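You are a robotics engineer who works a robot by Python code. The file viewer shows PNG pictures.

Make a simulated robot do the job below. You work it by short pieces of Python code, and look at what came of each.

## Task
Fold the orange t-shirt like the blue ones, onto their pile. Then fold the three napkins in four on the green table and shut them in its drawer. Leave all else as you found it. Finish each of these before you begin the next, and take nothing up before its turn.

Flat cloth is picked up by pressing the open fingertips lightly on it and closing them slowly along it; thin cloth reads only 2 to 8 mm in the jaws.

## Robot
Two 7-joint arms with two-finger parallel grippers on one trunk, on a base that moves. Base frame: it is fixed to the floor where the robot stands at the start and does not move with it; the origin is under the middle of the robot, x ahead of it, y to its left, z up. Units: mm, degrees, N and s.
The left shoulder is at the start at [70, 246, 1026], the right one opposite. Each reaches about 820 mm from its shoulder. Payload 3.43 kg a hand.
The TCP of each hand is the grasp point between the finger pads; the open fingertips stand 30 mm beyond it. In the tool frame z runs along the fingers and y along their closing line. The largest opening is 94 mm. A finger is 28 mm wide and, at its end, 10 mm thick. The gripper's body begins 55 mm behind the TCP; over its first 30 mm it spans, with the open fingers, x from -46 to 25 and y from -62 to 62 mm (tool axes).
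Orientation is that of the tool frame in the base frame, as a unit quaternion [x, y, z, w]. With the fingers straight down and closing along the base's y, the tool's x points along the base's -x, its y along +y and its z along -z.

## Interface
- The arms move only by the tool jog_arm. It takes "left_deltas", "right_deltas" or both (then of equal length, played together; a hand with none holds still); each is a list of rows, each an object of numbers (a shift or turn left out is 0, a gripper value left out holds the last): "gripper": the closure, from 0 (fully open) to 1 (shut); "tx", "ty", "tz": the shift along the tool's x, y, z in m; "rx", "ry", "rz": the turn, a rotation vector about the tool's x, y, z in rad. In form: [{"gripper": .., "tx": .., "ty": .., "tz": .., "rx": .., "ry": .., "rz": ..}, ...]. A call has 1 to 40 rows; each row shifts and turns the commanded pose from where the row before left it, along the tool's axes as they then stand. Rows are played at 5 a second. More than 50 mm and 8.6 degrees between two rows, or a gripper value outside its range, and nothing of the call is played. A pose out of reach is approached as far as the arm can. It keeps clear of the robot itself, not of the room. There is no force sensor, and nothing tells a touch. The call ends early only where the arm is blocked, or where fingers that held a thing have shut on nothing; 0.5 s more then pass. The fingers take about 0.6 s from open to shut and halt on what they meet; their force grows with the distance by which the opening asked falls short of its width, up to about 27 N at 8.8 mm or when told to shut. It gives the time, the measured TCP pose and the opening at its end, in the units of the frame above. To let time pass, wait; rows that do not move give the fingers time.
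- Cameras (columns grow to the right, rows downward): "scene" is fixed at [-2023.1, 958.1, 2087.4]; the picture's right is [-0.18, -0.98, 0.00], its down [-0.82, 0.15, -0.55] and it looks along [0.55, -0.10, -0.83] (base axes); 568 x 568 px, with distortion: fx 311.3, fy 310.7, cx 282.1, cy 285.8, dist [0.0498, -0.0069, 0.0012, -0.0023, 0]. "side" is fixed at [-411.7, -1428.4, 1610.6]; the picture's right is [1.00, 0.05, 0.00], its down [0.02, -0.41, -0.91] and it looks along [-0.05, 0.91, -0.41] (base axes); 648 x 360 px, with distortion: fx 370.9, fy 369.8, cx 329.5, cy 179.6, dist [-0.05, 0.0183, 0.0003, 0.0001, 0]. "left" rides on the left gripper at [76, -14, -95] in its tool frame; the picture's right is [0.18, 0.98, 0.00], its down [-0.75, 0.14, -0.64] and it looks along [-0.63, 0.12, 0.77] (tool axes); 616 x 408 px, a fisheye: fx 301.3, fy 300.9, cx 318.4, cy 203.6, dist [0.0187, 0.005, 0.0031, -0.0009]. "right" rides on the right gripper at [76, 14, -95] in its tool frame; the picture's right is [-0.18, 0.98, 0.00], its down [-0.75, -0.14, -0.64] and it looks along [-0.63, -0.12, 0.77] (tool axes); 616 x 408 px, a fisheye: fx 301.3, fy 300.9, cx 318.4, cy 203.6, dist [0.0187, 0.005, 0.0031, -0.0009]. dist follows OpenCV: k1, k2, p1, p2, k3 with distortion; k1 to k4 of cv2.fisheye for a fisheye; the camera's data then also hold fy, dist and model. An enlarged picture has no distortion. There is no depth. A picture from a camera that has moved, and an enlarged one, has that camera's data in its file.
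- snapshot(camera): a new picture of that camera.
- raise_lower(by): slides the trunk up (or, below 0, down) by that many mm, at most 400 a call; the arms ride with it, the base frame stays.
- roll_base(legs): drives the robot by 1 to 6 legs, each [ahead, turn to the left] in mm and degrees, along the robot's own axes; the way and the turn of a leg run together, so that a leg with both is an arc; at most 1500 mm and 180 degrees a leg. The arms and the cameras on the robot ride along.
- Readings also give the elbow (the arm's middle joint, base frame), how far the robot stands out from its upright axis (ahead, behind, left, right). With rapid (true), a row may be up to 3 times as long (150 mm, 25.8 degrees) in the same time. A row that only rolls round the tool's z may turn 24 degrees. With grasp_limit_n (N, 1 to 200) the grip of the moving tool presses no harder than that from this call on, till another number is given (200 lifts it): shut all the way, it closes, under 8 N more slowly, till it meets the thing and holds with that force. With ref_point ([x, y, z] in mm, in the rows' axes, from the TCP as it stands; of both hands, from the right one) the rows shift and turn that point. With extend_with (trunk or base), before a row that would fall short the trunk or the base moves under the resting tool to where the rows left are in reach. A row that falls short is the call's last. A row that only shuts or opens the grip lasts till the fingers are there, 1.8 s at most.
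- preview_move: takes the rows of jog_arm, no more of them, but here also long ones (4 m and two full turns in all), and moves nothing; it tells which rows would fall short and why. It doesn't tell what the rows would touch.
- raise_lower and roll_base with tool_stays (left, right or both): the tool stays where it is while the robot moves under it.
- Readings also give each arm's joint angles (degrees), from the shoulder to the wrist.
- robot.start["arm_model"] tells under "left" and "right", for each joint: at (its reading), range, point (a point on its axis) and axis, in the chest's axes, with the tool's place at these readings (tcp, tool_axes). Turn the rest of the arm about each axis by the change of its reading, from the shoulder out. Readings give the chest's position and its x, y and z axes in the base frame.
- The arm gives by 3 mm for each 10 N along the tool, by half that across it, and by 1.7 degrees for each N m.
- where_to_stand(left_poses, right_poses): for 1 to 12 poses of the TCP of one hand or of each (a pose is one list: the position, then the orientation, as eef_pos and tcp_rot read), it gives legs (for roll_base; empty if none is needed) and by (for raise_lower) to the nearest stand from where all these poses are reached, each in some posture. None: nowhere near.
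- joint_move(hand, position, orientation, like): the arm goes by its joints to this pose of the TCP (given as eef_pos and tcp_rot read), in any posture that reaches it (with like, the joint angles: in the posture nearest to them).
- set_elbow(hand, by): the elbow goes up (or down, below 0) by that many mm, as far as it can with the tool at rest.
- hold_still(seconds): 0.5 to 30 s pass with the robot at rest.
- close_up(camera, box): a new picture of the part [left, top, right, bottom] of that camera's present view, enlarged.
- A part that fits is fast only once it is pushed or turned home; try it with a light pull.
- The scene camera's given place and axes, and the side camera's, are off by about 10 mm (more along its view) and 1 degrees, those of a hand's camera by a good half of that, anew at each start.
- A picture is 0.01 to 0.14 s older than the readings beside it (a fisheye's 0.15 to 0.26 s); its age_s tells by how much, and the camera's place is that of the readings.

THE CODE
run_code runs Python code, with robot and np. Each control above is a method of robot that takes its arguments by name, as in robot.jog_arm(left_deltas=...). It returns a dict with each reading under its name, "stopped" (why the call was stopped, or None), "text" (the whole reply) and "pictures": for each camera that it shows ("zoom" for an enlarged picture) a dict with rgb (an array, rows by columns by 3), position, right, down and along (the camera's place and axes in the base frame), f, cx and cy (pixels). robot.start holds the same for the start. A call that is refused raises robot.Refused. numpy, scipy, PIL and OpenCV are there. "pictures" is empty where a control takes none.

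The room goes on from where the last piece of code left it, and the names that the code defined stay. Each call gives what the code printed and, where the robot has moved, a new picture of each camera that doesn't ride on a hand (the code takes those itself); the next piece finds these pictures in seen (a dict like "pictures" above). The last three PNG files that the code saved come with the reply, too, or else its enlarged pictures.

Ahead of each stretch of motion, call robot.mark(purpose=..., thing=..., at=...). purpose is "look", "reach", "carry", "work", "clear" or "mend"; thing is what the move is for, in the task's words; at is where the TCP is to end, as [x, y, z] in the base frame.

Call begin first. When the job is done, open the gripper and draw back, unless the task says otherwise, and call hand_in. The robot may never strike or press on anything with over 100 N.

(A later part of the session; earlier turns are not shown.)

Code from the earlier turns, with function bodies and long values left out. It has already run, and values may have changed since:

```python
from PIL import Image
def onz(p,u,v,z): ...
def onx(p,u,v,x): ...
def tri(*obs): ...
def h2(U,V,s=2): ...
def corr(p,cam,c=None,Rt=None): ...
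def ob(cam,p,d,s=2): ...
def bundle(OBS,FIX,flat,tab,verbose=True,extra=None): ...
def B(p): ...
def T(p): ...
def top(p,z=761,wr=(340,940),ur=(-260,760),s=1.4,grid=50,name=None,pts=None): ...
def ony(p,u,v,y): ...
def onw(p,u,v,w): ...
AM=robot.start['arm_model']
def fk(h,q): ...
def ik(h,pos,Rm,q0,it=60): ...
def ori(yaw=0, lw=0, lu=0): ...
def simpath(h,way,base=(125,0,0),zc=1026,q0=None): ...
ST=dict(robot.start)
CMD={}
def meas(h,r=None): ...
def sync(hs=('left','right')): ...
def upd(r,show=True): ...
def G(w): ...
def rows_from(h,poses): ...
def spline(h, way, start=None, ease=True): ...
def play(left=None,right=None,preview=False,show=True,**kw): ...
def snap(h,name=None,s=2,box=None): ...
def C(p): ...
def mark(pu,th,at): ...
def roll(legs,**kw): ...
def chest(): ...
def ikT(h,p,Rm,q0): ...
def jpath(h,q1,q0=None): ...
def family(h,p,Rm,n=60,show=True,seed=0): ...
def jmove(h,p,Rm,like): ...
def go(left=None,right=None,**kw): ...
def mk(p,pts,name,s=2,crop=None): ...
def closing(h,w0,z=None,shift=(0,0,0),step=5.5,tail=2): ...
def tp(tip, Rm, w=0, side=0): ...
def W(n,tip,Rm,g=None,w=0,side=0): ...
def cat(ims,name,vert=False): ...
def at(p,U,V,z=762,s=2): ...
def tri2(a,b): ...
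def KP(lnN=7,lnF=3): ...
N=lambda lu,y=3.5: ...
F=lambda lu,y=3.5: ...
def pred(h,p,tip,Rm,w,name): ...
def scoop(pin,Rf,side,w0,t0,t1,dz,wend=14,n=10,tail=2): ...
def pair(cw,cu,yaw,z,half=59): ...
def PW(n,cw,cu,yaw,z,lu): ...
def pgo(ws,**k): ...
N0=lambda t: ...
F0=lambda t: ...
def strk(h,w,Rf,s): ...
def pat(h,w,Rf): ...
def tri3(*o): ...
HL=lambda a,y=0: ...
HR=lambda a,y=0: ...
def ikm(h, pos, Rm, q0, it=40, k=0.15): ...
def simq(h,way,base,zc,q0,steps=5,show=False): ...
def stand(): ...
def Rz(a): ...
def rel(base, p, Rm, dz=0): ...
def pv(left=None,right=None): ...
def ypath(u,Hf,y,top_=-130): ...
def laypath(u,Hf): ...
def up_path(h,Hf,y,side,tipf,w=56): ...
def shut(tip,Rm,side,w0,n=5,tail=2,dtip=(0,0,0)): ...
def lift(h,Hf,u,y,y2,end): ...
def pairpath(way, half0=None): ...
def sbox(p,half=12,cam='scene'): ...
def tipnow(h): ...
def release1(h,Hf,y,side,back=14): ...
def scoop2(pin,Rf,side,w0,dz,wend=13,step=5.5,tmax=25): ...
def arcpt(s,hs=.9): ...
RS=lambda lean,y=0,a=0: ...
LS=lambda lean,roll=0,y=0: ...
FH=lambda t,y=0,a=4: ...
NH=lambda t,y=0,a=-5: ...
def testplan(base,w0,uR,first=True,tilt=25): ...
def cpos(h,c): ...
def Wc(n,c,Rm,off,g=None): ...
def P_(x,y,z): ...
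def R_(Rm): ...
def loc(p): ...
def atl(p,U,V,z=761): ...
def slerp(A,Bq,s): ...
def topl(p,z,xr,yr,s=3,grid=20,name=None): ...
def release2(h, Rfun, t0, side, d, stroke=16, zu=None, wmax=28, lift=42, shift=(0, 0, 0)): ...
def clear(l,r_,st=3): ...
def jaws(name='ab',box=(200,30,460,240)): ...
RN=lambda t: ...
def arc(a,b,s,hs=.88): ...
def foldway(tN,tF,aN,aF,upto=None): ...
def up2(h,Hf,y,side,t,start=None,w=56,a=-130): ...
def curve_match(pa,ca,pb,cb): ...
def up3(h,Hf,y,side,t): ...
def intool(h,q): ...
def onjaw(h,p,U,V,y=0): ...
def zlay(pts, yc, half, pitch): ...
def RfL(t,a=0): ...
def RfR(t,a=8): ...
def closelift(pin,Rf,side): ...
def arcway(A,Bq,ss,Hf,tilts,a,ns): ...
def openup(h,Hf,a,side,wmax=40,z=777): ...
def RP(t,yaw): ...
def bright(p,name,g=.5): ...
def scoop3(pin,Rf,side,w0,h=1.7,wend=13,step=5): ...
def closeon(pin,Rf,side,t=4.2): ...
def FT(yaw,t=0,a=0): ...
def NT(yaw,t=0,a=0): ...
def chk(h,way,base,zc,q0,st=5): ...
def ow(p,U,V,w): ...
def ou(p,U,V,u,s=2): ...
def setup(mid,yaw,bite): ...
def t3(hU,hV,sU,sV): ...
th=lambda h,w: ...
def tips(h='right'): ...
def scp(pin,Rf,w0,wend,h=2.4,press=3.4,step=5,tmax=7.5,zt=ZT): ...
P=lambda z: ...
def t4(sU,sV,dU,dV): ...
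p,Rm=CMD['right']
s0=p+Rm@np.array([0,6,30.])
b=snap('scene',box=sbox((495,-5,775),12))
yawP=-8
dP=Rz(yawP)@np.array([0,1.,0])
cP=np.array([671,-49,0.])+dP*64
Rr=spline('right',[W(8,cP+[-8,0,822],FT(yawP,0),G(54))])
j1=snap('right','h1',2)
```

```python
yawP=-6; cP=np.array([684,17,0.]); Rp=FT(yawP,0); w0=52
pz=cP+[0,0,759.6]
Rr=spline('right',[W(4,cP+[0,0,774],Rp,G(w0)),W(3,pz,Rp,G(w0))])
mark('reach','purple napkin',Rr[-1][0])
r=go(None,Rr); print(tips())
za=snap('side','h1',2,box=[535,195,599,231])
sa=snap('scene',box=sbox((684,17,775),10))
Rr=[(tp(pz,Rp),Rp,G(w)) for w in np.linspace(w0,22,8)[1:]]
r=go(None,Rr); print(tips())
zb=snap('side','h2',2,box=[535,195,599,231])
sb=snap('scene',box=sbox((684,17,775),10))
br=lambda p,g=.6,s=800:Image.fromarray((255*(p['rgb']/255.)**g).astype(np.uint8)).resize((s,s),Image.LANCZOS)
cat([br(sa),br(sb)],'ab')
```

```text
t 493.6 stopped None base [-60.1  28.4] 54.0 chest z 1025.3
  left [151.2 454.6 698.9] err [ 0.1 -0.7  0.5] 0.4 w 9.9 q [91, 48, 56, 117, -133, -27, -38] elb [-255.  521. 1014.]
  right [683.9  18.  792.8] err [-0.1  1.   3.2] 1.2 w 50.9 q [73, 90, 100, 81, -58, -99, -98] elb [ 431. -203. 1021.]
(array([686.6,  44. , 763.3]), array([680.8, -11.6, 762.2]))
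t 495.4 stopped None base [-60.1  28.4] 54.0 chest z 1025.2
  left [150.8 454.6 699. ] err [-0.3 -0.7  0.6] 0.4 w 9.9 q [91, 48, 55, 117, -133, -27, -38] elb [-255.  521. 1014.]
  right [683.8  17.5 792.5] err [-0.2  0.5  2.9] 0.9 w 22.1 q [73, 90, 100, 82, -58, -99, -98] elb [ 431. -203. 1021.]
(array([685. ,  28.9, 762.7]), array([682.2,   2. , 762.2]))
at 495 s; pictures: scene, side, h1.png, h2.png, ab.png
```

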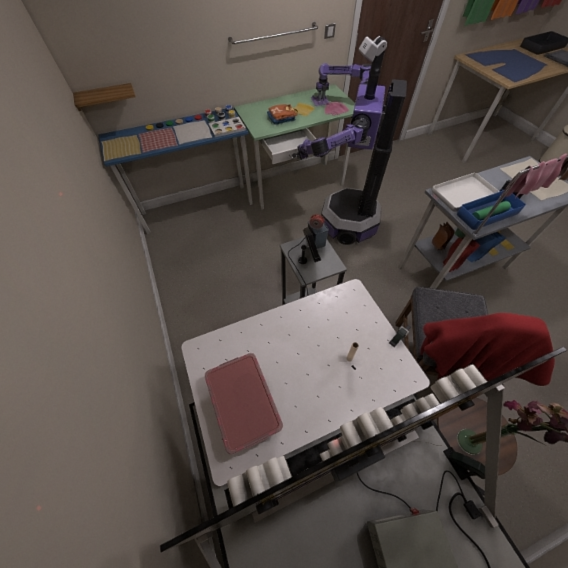

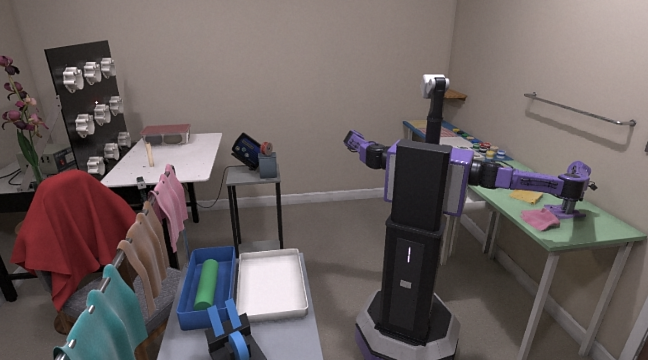

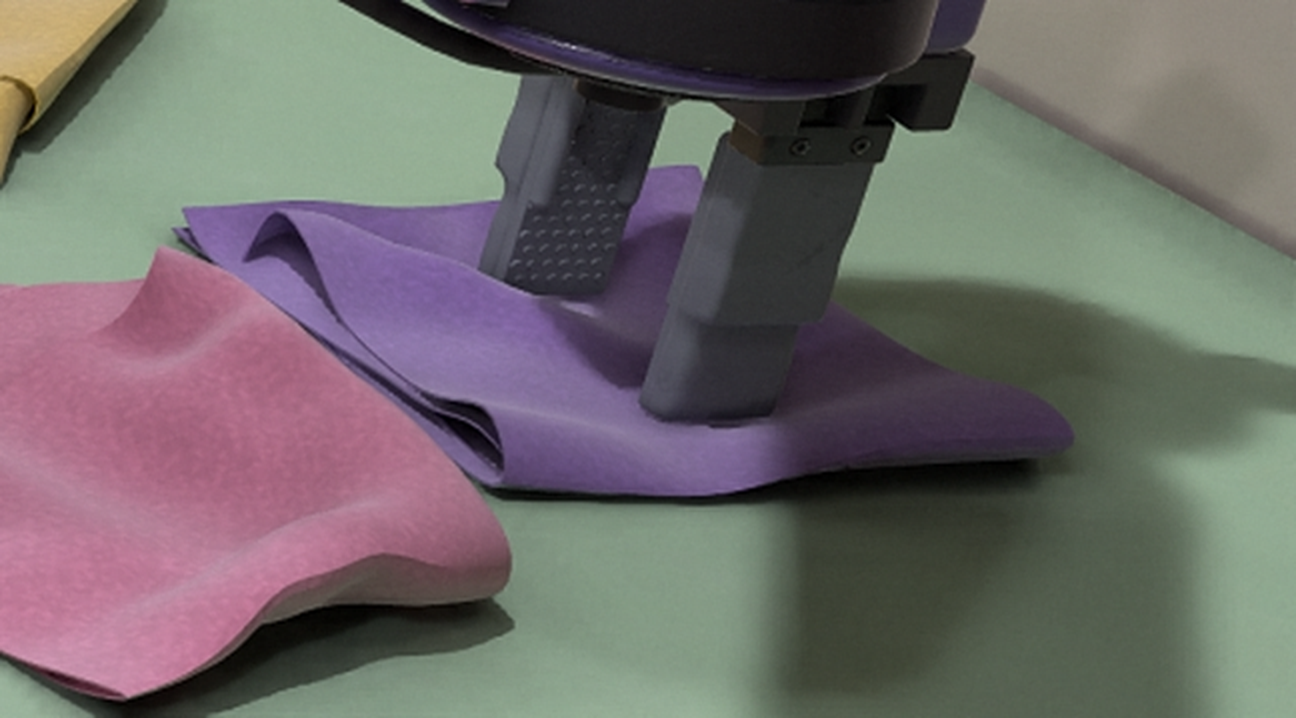

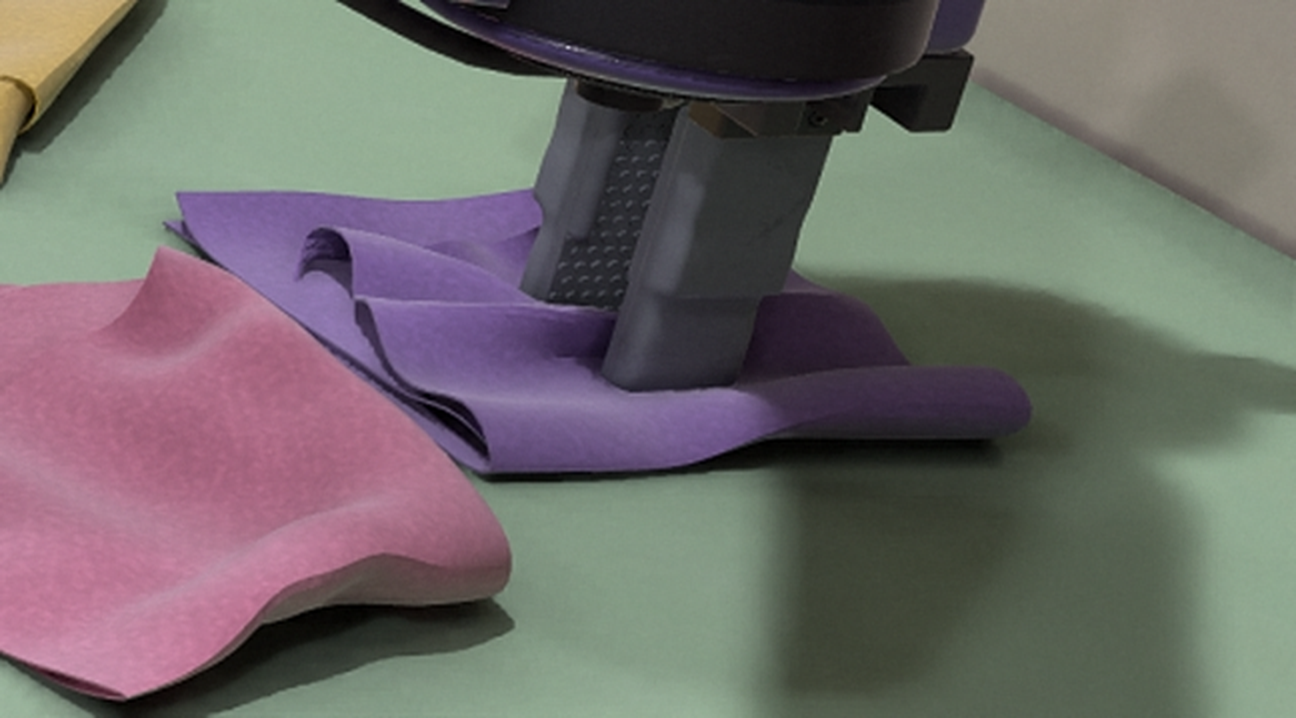

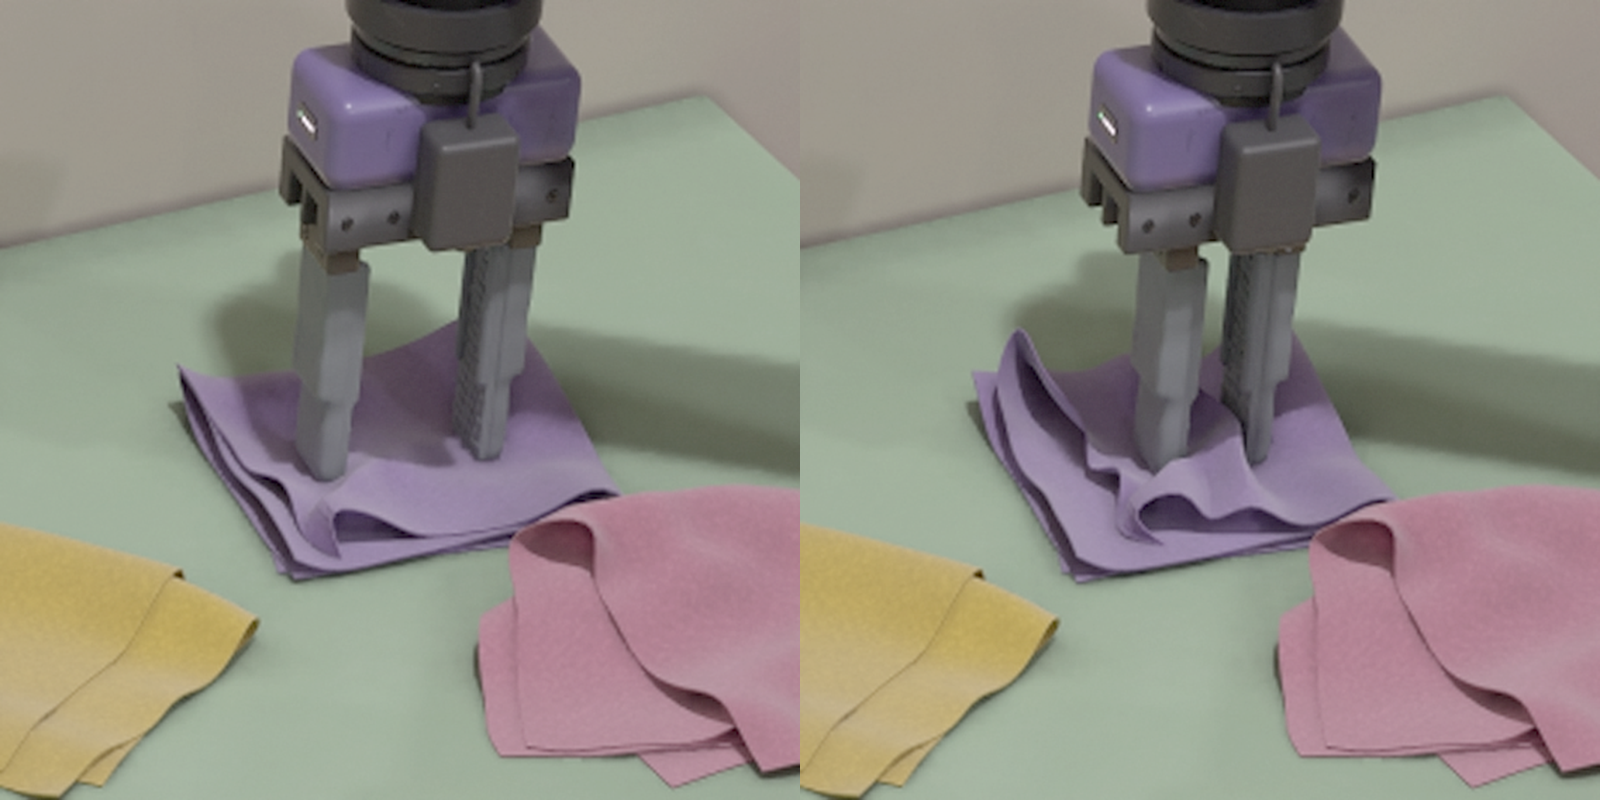

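```python
mark('mend','purple napkin',tp(pz,Rp))
Rr=[(tp(pz+[0,0,1],Rp),Rp,G(w)) for w in np.linspace(22,54,7)[1:]]
r=go(None,Rr); print(tips())
zb=snap('side','h2',2,box=[535,195,599,231])
sb=snap('scene',box=sbox((684,17,775),10))
cat([br(sa),br(sb)],'ab')
```

```text
t 496.8 stopped None base [-60.1  28.4] 54.0 chest z 1025.1
  left [150.8 454.6 699. ] err [-0.3 -0.7  0.6] 0.4 w 9.9 q [92, 48, 55, 117, -133, -27, -38] elb [-255.  521. 1014.]
  right [683.   19.1 792.8] err [-1.   2.1  2.2] 0.9 w 53.8 q [73, 90, 100, 82, -58, -99, -98] elb [ 431. -203. 1021.]
(array([685.9,  46.3, 763.2]), array([679.9, -12.2, 762.3]))
at 497 s; pictures: scene, side, h2.png, ab.png
```

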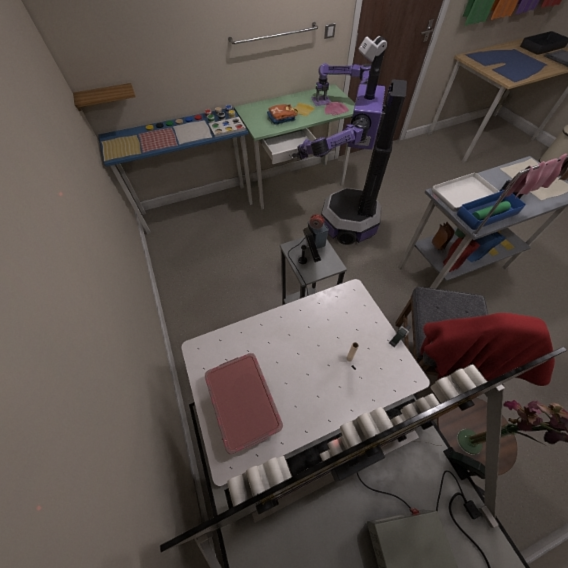

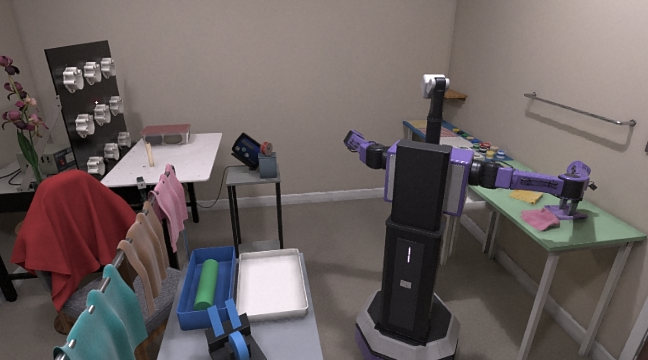

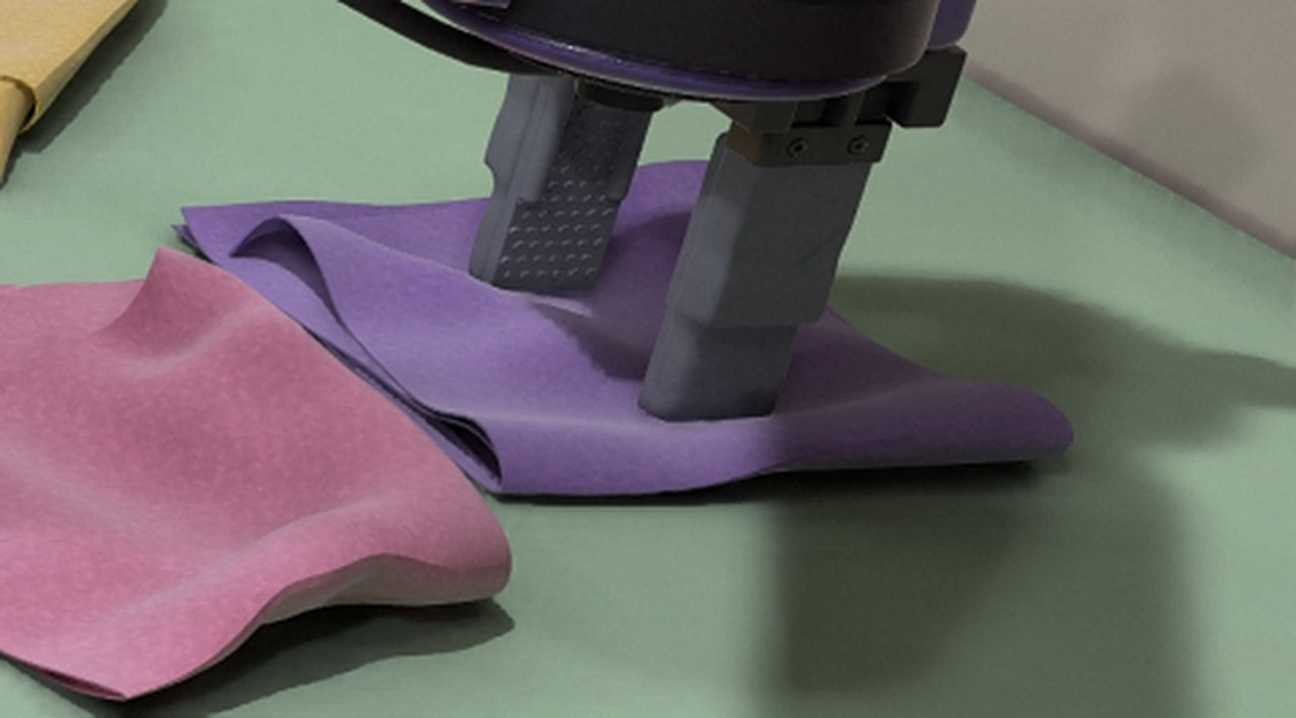

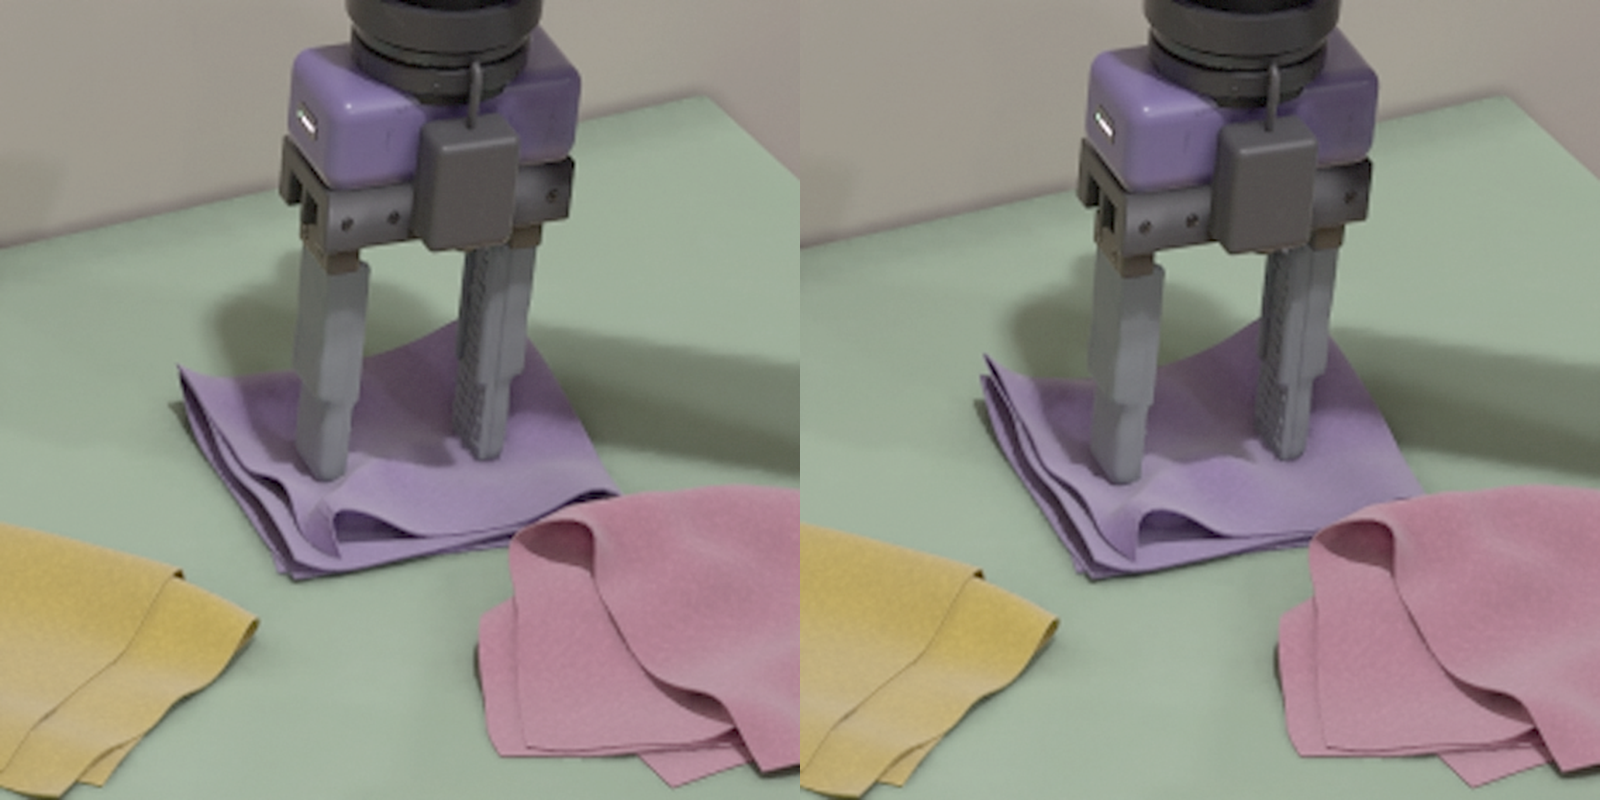

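```python
S=stand(); ql=ST['left_joint angles']; qr=ST['right_joint angles']
for ug in (120,170):
  for a0 in (-90,-80,-70):
    way=[((130,455,730),HL(-42)),((230,330,800),HL(-60)),((340,ug,775),HL(a0)),((396,ug,775),HL(a0)),((372,ug+20,775),HL(-55)),((372,345,772),HL(-45)),((372,560,772),HL(-40)),((335,560,705),HL(-20)),((262,560,668),HL(-10)),((262,345,668),HL(-10))]
    print(ug,a0,chk('left',way,S,1025,ql,5))
way=[((130,455,730),HL(-42)),((230,330,800),HL(-60)),((340,150,775),HL(-85)),((396,150,775),HL(-85)),((372,170,775),HL(-55)),((372,345,772),HL(-45)),((372,560,772),HL(-40)),((335,560,705),HL(-20)),((262,560,668),HL(-10)),((262,345,668),HL(-10))]
simq('left',[(tp(p_,R__),R__) for p_,R__ in way],S,1025,ql,5,True)
way=[((600,30,815),FT(-25)),((455,58,790),FT(-45)),((455,58,762),FT(-45)),((500,-15,762),FT(12)),((500,80,762),FT(-45)),((440,150,762),FT(-90))]
simq('right',[(tp(p_,R__),R__) for p_,R__ in way],S,1025,qr,5,True)
```

```text
120 -90 (44, 2)
120 -80 (100, 10)
120 -70 (0, 5)
170 -90 (18, 6)
170 -80 (20, 2)
170 -70 (36, 3)
left [110. 455. 752.] err 0.0 [  98.   61.   57.  128. -117.  -32.  -52.] marg 16.0 4 elbow [-320.  502. 1031.] wrist [-17. 455. 893.]
left [204. 330. 815.] err 0.2 [  54.   45.   99.  134. -145.  -55.  -29.] marg 10.0 4 elbow [-257.  487.  895.] wrist [ 39. 330. 910.]
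left [310. 150. 778.] err 0.0 [ -30.  -16.  130.  108. -153.  -23. -138.] marg 7.0 2 elbow [-206.   74.  780.] wrist [121. 150. 794.]
left [366. 150. 778.] err 3.3 [ -18.  -21.  130.   96. -160.  -20. -127.] marg 2.0 2 elbow [-156.  104.  770.] wrist [176. 153. 792.]
left [347. 170. 792.] err 26.8 [  58.   -1.   89.  104. -145.  -74.  -12.] marg 19.0 5 elbow [-45. 407. 873.] wrist [192. 170. 901.]
left [351. 345. 793.] err 0.0 [  80.   14.   85.   97. -115.  -54.  -33.] marg 37.0 2 elbow [-86. 484. 972.] wrist [216. 345. 928.]
left [353. 560. 795.] err 0.1 [ 83.  16.  87.  63. -74. -49. -87.] marg 39.0 2 elbow [-94. 491. 988.] wrist [231. 560. 941.]
left [325. 560. 733.] err 0.0 [ 82.   7.  81.  49. -66. -68. -84.] marg 30.0 2 elbow [-55. 467. 982.] wrist [260. 560. 912.]
left [257. 560. 698.] err 0.0 [ 83.  15.  76.  60. -66. -74. -78.] marg 38.0 2 elbow [-89. 487. 982.] wrist [224. 560. 885.]
left [257. 345. 698.] err 0.0 [ 89.   9.  69.  92. -78. -70. -38.] marg 32.0 2 elbow [ -60.  474. 1008.] wrist [224. 345. 885.]
right [600.  30. 845.] err 0.0 [  82.   99.   99.  105.  -53. -110.  -60.] marg 39.0 4 elbow [ 406. -244. 1032.] wrist [ 600.   30. 1035.]
right [455.  58. 820.] err 0.0 [  78.  106.   98.  134.  -58. -102.  -21.] marg 10.0 4 elbow [ 383. -269. 1040.] wrist [ 455.   58. 1010.]
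right [455.  58. 792.] err 0.1 [ 76. 105.  94. 134. -65. -97. -23.] marg 10.0 4 elbow [ 386. -266. 1038.] wrist [455.  58. 982.]
right [500. -15. 792.] err 0.1 [ 83. 117.  87. 129. -64. -97. -97.] marg 15.0 4 elbow [ 338. -304. 1037.] wrist [500. -15. 982.]
right [500.  80. 792.] err 0.1 [ 78.  98.  94. 123. -63. -99. -26.] marg 21.0 4 elbow [ 409. -240. 1030.] wrist [500.  80. 982.]
right [440. 150. 792.] err 0.0 [  81.   85.   91.  126.  -64. -102.   37.] marg 18.0 4 elbow [ 443. -184. 1017.] wrist [440. 150. 982.]
at 497 s; pictures: none, as the robot has not moved
```

```python
for j in range(7): print(j+1,np.round(AM['left']['axis'][j],2),np.round(AM['left']['point'][j]),AM['left']['at'][j])
rng=np.random.default_rng(0)
def post(h,tip,Rm,base,zc,n=30):
    Rb=Rz(base[2]); o=np.array([base[0],base[1],zc]); lo,hi=np.array(AM[h]['range']).T; out=[]
    p1=Rb.T@(tp(tip,Rm)-o); R1=Rb.T@Rm
    for i in range(n):
        q,e=ikm(h,p1,R1,lo+(hi-lo)*rng.uniform(.15,.85,7))
        if e>1: q,e=ikm(h,p1,R1,q)
        if e<1:
            m=np.minimum(q-lo,hi-q).min(); el=Rb@fk(h,q)[2][3]+o
            if not any(np.abs(q-x[1]).max()<25 for x in out): out.append((round(m),q.round(0),el.round(0)))
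    return sorted(out,key=lambda x:-x[0])
import time; t_=time.time()
for nm,Rf_ in(('HL',HL),('HR',HR)):
  for a0 in(-88,-72):
    print(nm,a0)
    for x in post('left',(396,190,775),Rf_(a0),S,1025,20)[:4]: print('   ',x)
print(time.time()-t_)
```

```text
1 [ 0. -1. -0.] [ 70. 177.   0.] 165.66
2 [-1.   0.   0.2] [ 70. 246.   0.] -4.05
3 [-0.2  0.1 -1. ] [ 91. 240.  84.] -21.93
4 [-0.3  0.9  0.2] [168. 237. 274.] 118.62
5 [-0.7 -0.4  0.6] [260. 279. 227.] 27.33
6 [ 0.2 -0.8  0.5] [414. 361.  81.] -58.5
7 [ 0. -0.  1.] [414. 361.  26.] -12.38
HL -88
    (24, array([ 18.,   1., 109.,  96., -49.,  27., 141.]), array([-142.,  294.,  752.]))
    (17, array([ 14.,  -1., 112.,  96., 147., -24., -34.]), array([-147.,  276.,  747.]))
    (14, array([ 52.,   3.,  80.,  96., 150., -52.,  21.]), array([-76., 404., 840.]))
    (10, array([  84.,  -12.,   53.,   96.,  -49.,   75., -162.]), array([ 10., 405., 980.]))
HL -72
    (24, array([ 33.,   1., 102., 101., -25.,  52., 122.]), array([-104.,  348.,  785.]))
    (7, array([ 101.,  -16.,   53.,  101.,  -20.,   63., -160.]), array([  23.,  389., 1058.]))
HR -88
    (23, array([ 64.,  -0.,  69.,  96., -56.,  61.,   2.]), array([-45., 419., 888.]))
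    (11, array([  57.,    2.,   75.,   96.,  153.,  -55., -153.]), array([-64., 412., 859.]))
HR -72
    (25, array([ 57.,   2.,  84., 101., -25.,  57., -30.]), array([-61., 415., 865.]))
4.41663932800293
at 497 s; pictures: none, as the robot has not moved
```

```python
qL=[64,0,69,96,-56,61,2]
for ug in (170,):
    way=[((340,ug,770),HR(-88)),((396,ug,770),HR(-88)),((385,ug,775),HR(-65)),((372,ug+60,775),HR(-48)),((372,345,772),HR(-42)),((372,560,772),HR(-40)),((335,560,705),HR(-20)),((262,560,668),HR(-10)),((262,560,800),HR(-10)),((300,345,800),HR(-30)),((335,345,705),HR(-20)),((262,345,668),HR(-10)),((262,345,800),HR(-20)),((150,455,760),HR(-42)),((160,455,690),HR(-42)),((380,455,690),HR(-42))]
    print(simq('left',[(tp(p_,R__),R__) for p_,R__ in way],S,1025,qL,5,True))
```

```text
left [310. 170. 771.] err 0.2 [ 54.   8.  72. 106. -62.  63.  -8.] marg 31.0 2 elbow [-91. 422. 847.] wrist [120. 170. 778.]
left [366. 170. 771.] err 0.2 [ 52.   0.  77.  94. -58.  55.  -6.] marg 23.0 2 elbow [-65. 395. 840.] wrist [176. 170. 778.]
left [358. 170. 788.] err 0.0 [ 66.  -1.  79. 103. -15.  65. -31.] marg 22.0 2 elbow [-35. 420. 903.] wrist [186. 170. 868.]
left [350. 230. 795.] err 0.0 [ 77.   3.  83. 102.  17.  65. -47.] marg 26.0 2 elbow [-42. 451. 956.] wrist [209. 230. 922.]
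left [352. 345. 794.] err 0.0 [ 80.  13.  86.  95.  39.  57. -66.] marg 36.0 2 elbow [-80. 481. 974.] wrist [225. 345. 935.]
left [353. 560. 795.] err 0.2 [  80.   16.   91.   63.   75.   52. -114.] marg 39.0 2 elbow [-96. 489. 977.] wrist [230. 560. 940.]
left [325. 560. 733.] err 0.0 [  82.    7.   82.   49.   75.   69. -122.] marg 30.0 2 elbow [-56. 467. 980.] wrist [260. 560. 912.]
left [257. 560. 698.] err 0.0 [  83.   15.   76.   61.   72.   74. -119.] marg 38.0 2 elbow [-89. 487. 982.] wrist [224. 560. 885.]
left [257. 560. 830.] err 0.0 [  96.   19.   78.   68.   75.   87. -122.] marg 42.0 2 elbow [-104.  496. 1051.] wrist [ 224.  560. 1017.]
left [285. 345. 826.] err 0.1 [ 92.  19.  82. 106.  53.  68. -70.] marg 38.0 4 elbow [-106.  498. 1032.] wrist [190. 345. 991.]
left [325. 345. 733.] err 0.0 [ 85.   5.  77.  84.  58.  69. -79.] marg 28.0 2 elbow [-44. 461. 994.] wrist [260. 345. 912.]
left [257. 345. 698.] err 0.0 [ 86.  10.  72.  92.  59.  74. -79.] marg 33.0 2 elbow [-66. 476. 994.] wrist [224. 345. 885.]
left [252. 345. 828.] err 0.0 [ 96.  20.  81. 107.  61.  77. -76.] marg 37.0 4 elbow [-109.  498. 1052.] wrist [ 187.  345. 1007.]
left [130. 455. 782.] err 0.1 [ 84.  62.  77. 128.  51.  43. -80.] marg 16.0 4 elbow [-320.  501. 1002.] wrist [  3. 455. 923.]
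left [140. 455. 712.] err 0.0 [ 75.  57.  75. 120.  41.  36. -73.] marg 24.0 4 elbow [-298.  504.  971.] wrist [ 13. 455. 853.]
left [360. 455. 712.] err 0.1 [ 76.  14.  80.  75.  59.  38. -83.] marg 37.0 2 elbow [-88. 479. 951.] wrist [233. 455. 853.]
(np.float64(0.1979732684267745), np.float64(16.471742548000933), array([ 76.2,  13.9,  80. ,  74.8,  58.5,  38.1, -82.7]))
at 497 s; pictures: none, as the robot has not moved
```

```python
e45=Rz(-45)@np.array([0,1.,0]); n45=Rz(-45)@np.array([1.,0,0])
EN=lambda e,n,z:e45*e+n45*n+[0,0,z]
c0=tipnow('right')
Rr=spline('right',[W(3,c0+[-6,0,40],FT(-9),G(54)),W(5,(560,35,822),FT(-28),G(52)),W(5,EN(360,279,792),FT(-45),G(51))])
mark('mend','pink napkin',Rr[-1][0])
r=go(None,Rr); print(tips())
j1=snap('right','h1',2)
top(C(j1),z=761.5,wr=(400,540),ur=(-20,120),s=8,grid=10,name='t1')
b=snap('scene',box=sbox((470,40,775),9)); bright(b,'h2',.6); sc=b
```

```text
t 500.0 stopped None base [-60.1  28.4] 54.0 chest z 1024.6
  left [151.6 454.6 698.9] err [ 0.5 -0.7  0.5] 0.4 w 9.9 q [92, 48, 55, 117, -133, -27, -38] elb [-255.  521. 1014.]
  right [450.9  57.3 822. ] err [-1.   0.1  0. ] 1.3 w 51.2 q [70, 108, 105, 136, -59, -98, -23] elb [ 375. -271. 1053.]
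(array([469. ,  76.2, 792.5]), array([429.5,  36.3, 791.4]))
at 500 s; pictures: scene, side, h1.png, t1.png, h2.png
```

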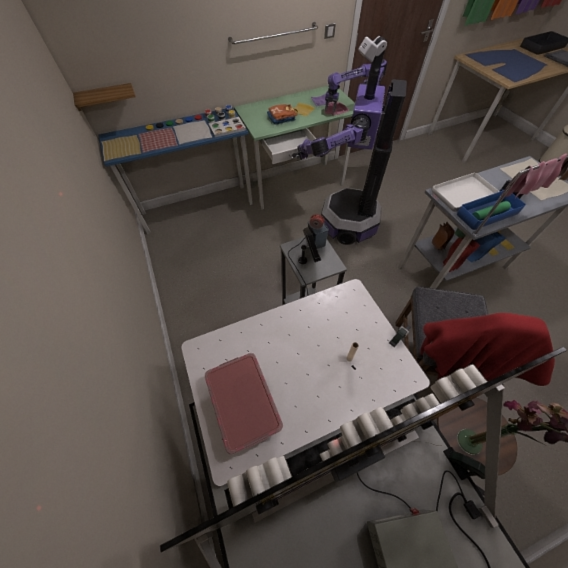

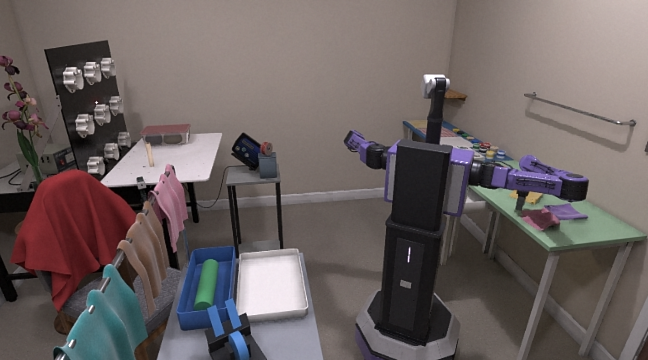

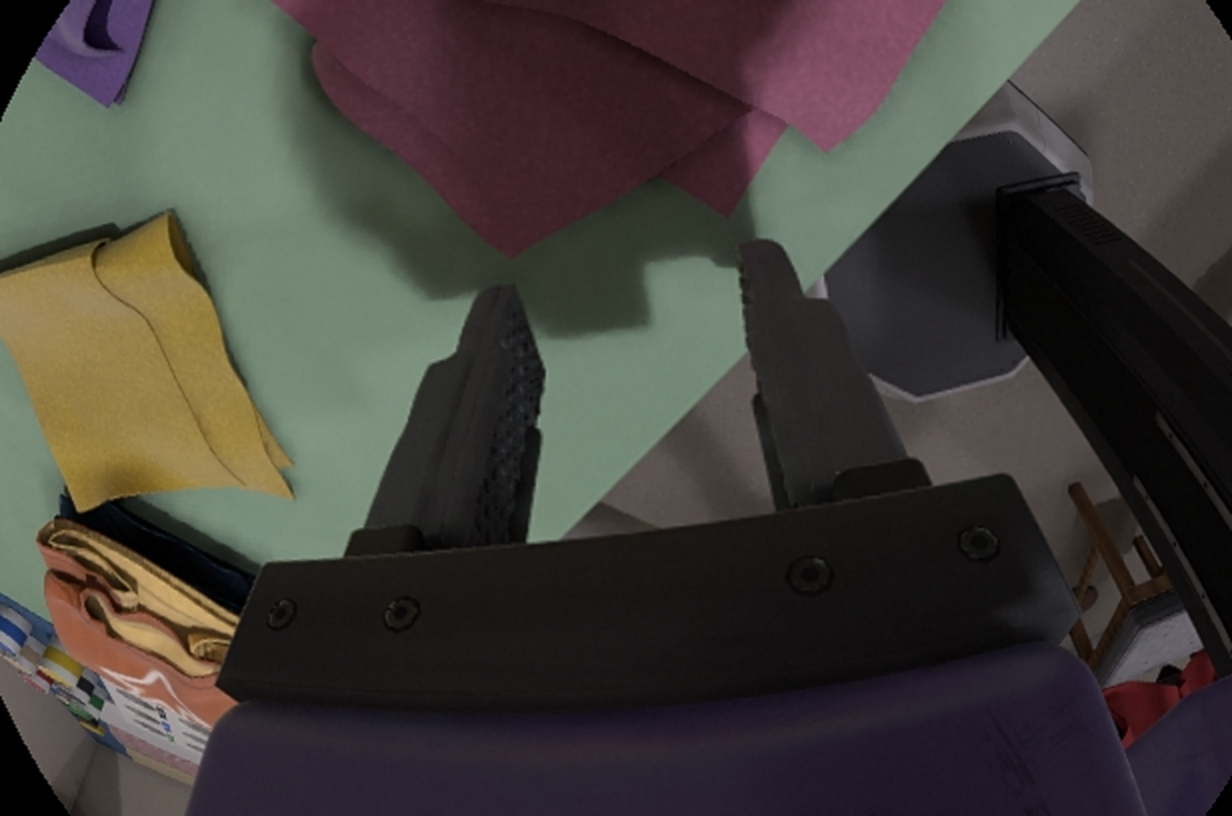

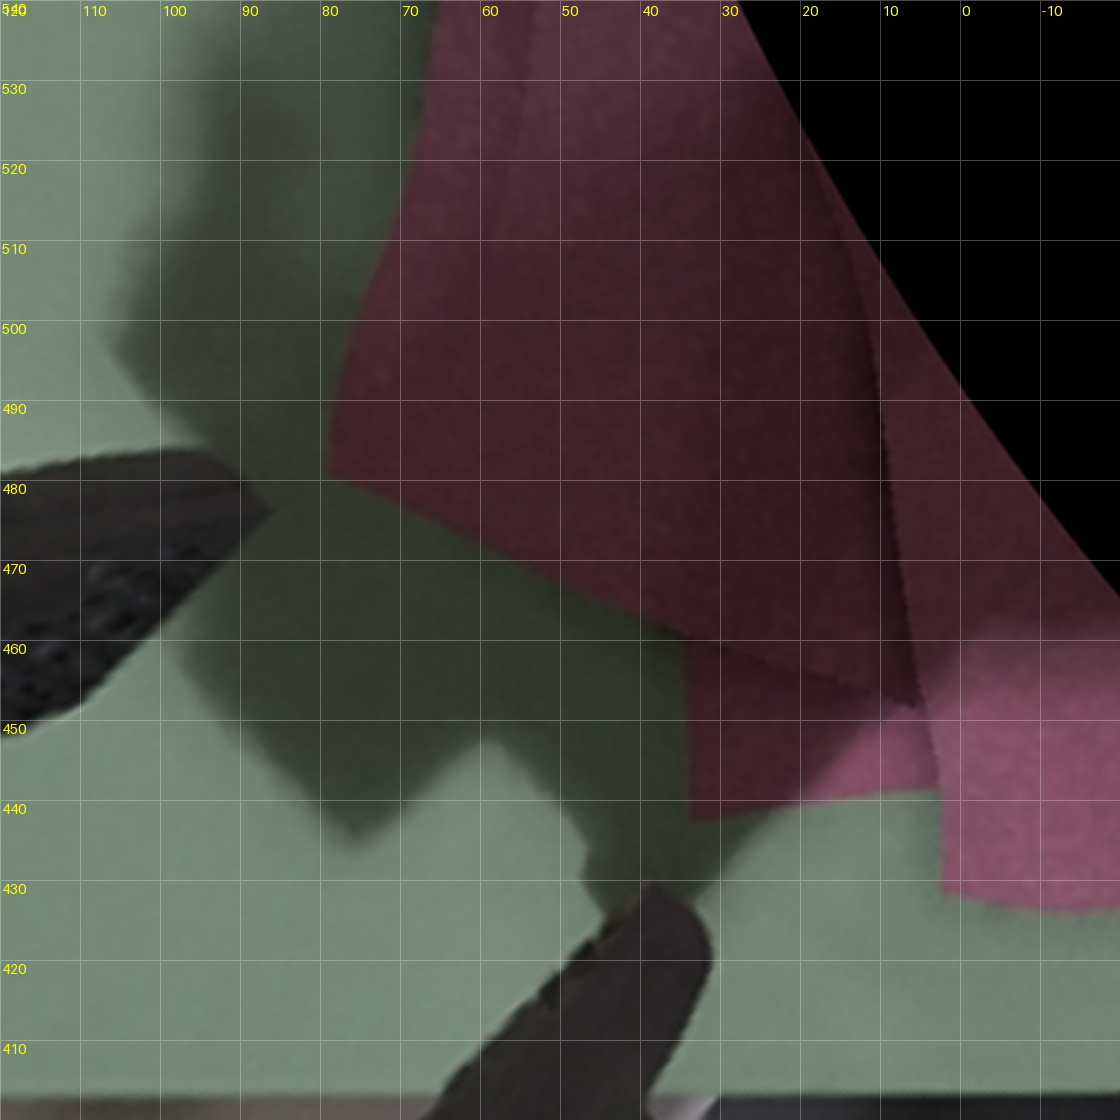

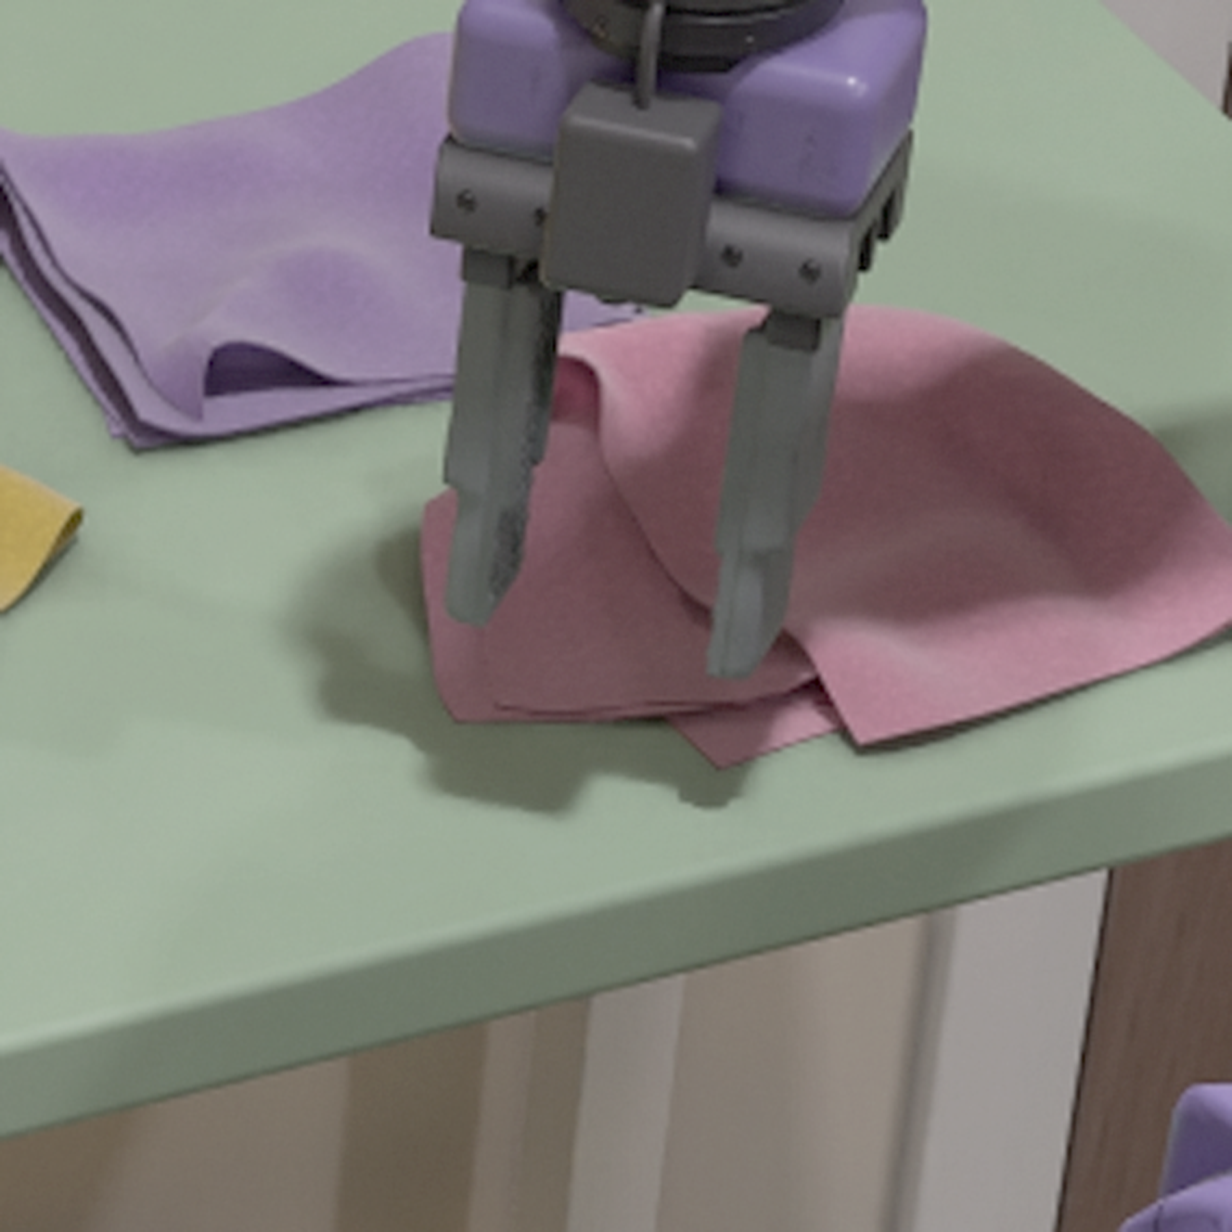

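```python
Rq=FT(-45,1.0,3); w0=57
an=lambda z:EN(392,280.5,z)+[0.8,-0.5,0]
Rr=spline('right',[W(3,an(772),Rq,G(w0),w0,-1),W(3,an(759.8),Rq,G(w0),w0,-1)])
r=go(None,Rr); print(tips())
ja=snap('right',box=[150,0,470,300])
Rr=[(tp(an(759.8),Rq,w,-1),Rq,G(w)) for w in np.linspace(w0,17,9)[1:]]
r=go(None,Rr); print(tips())
jb=snap('right',box=[150,0,470,300])
cat([br(ja,.6),br(jb,.6)],'ab')
b=snap('scene',box=sbox((490,10,775),11)); bright(b,'h2',.6); sc=b
```

```text
t 501.8 stopped None base [-60.1  28.4] 54.0 chest z 1024.7
  left [151.3 454.5 698.9] err [ 0.2 -0.8  0.5] 0.4 w 9.9 q [92, 48, 55, 117, -133, -27, -38] elb [-255.  521. 1013.]
  right [457.2  58.8 792.1] err [-0.4  1.3  1.8] 1.2 w 55.0 q [69, 107, 100, 132, -62, -91, -29] elb [ 380. -267. 1049.]
(array([475.3,  79.6, 762.2]), array([432.9,  37.1, 762.2]))
t 503.8 stopped None base [-60.1  28.4] 54.0 chest z 1024.6
  left [151.  454.5 699. ] err [-0.1 -0.8  0.6] 0.4 w 9.9 q [92, 48, 55, 117, -133, -27, -38] elb [-255.  521. 1014.]
  right [470.3  72.4 792. ] err [-1.5  0.9  2.1] 1.1 w 17.0 q [70, 103, 100, 128, -62, -93, -28] elb [ 393. -254. 1042.]
(array([475. ,  79.7, 762. ]), array([459.4,  64.2, 762.1]))
at 504 s; pictures: scene, side, ab.png, h2.png
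```

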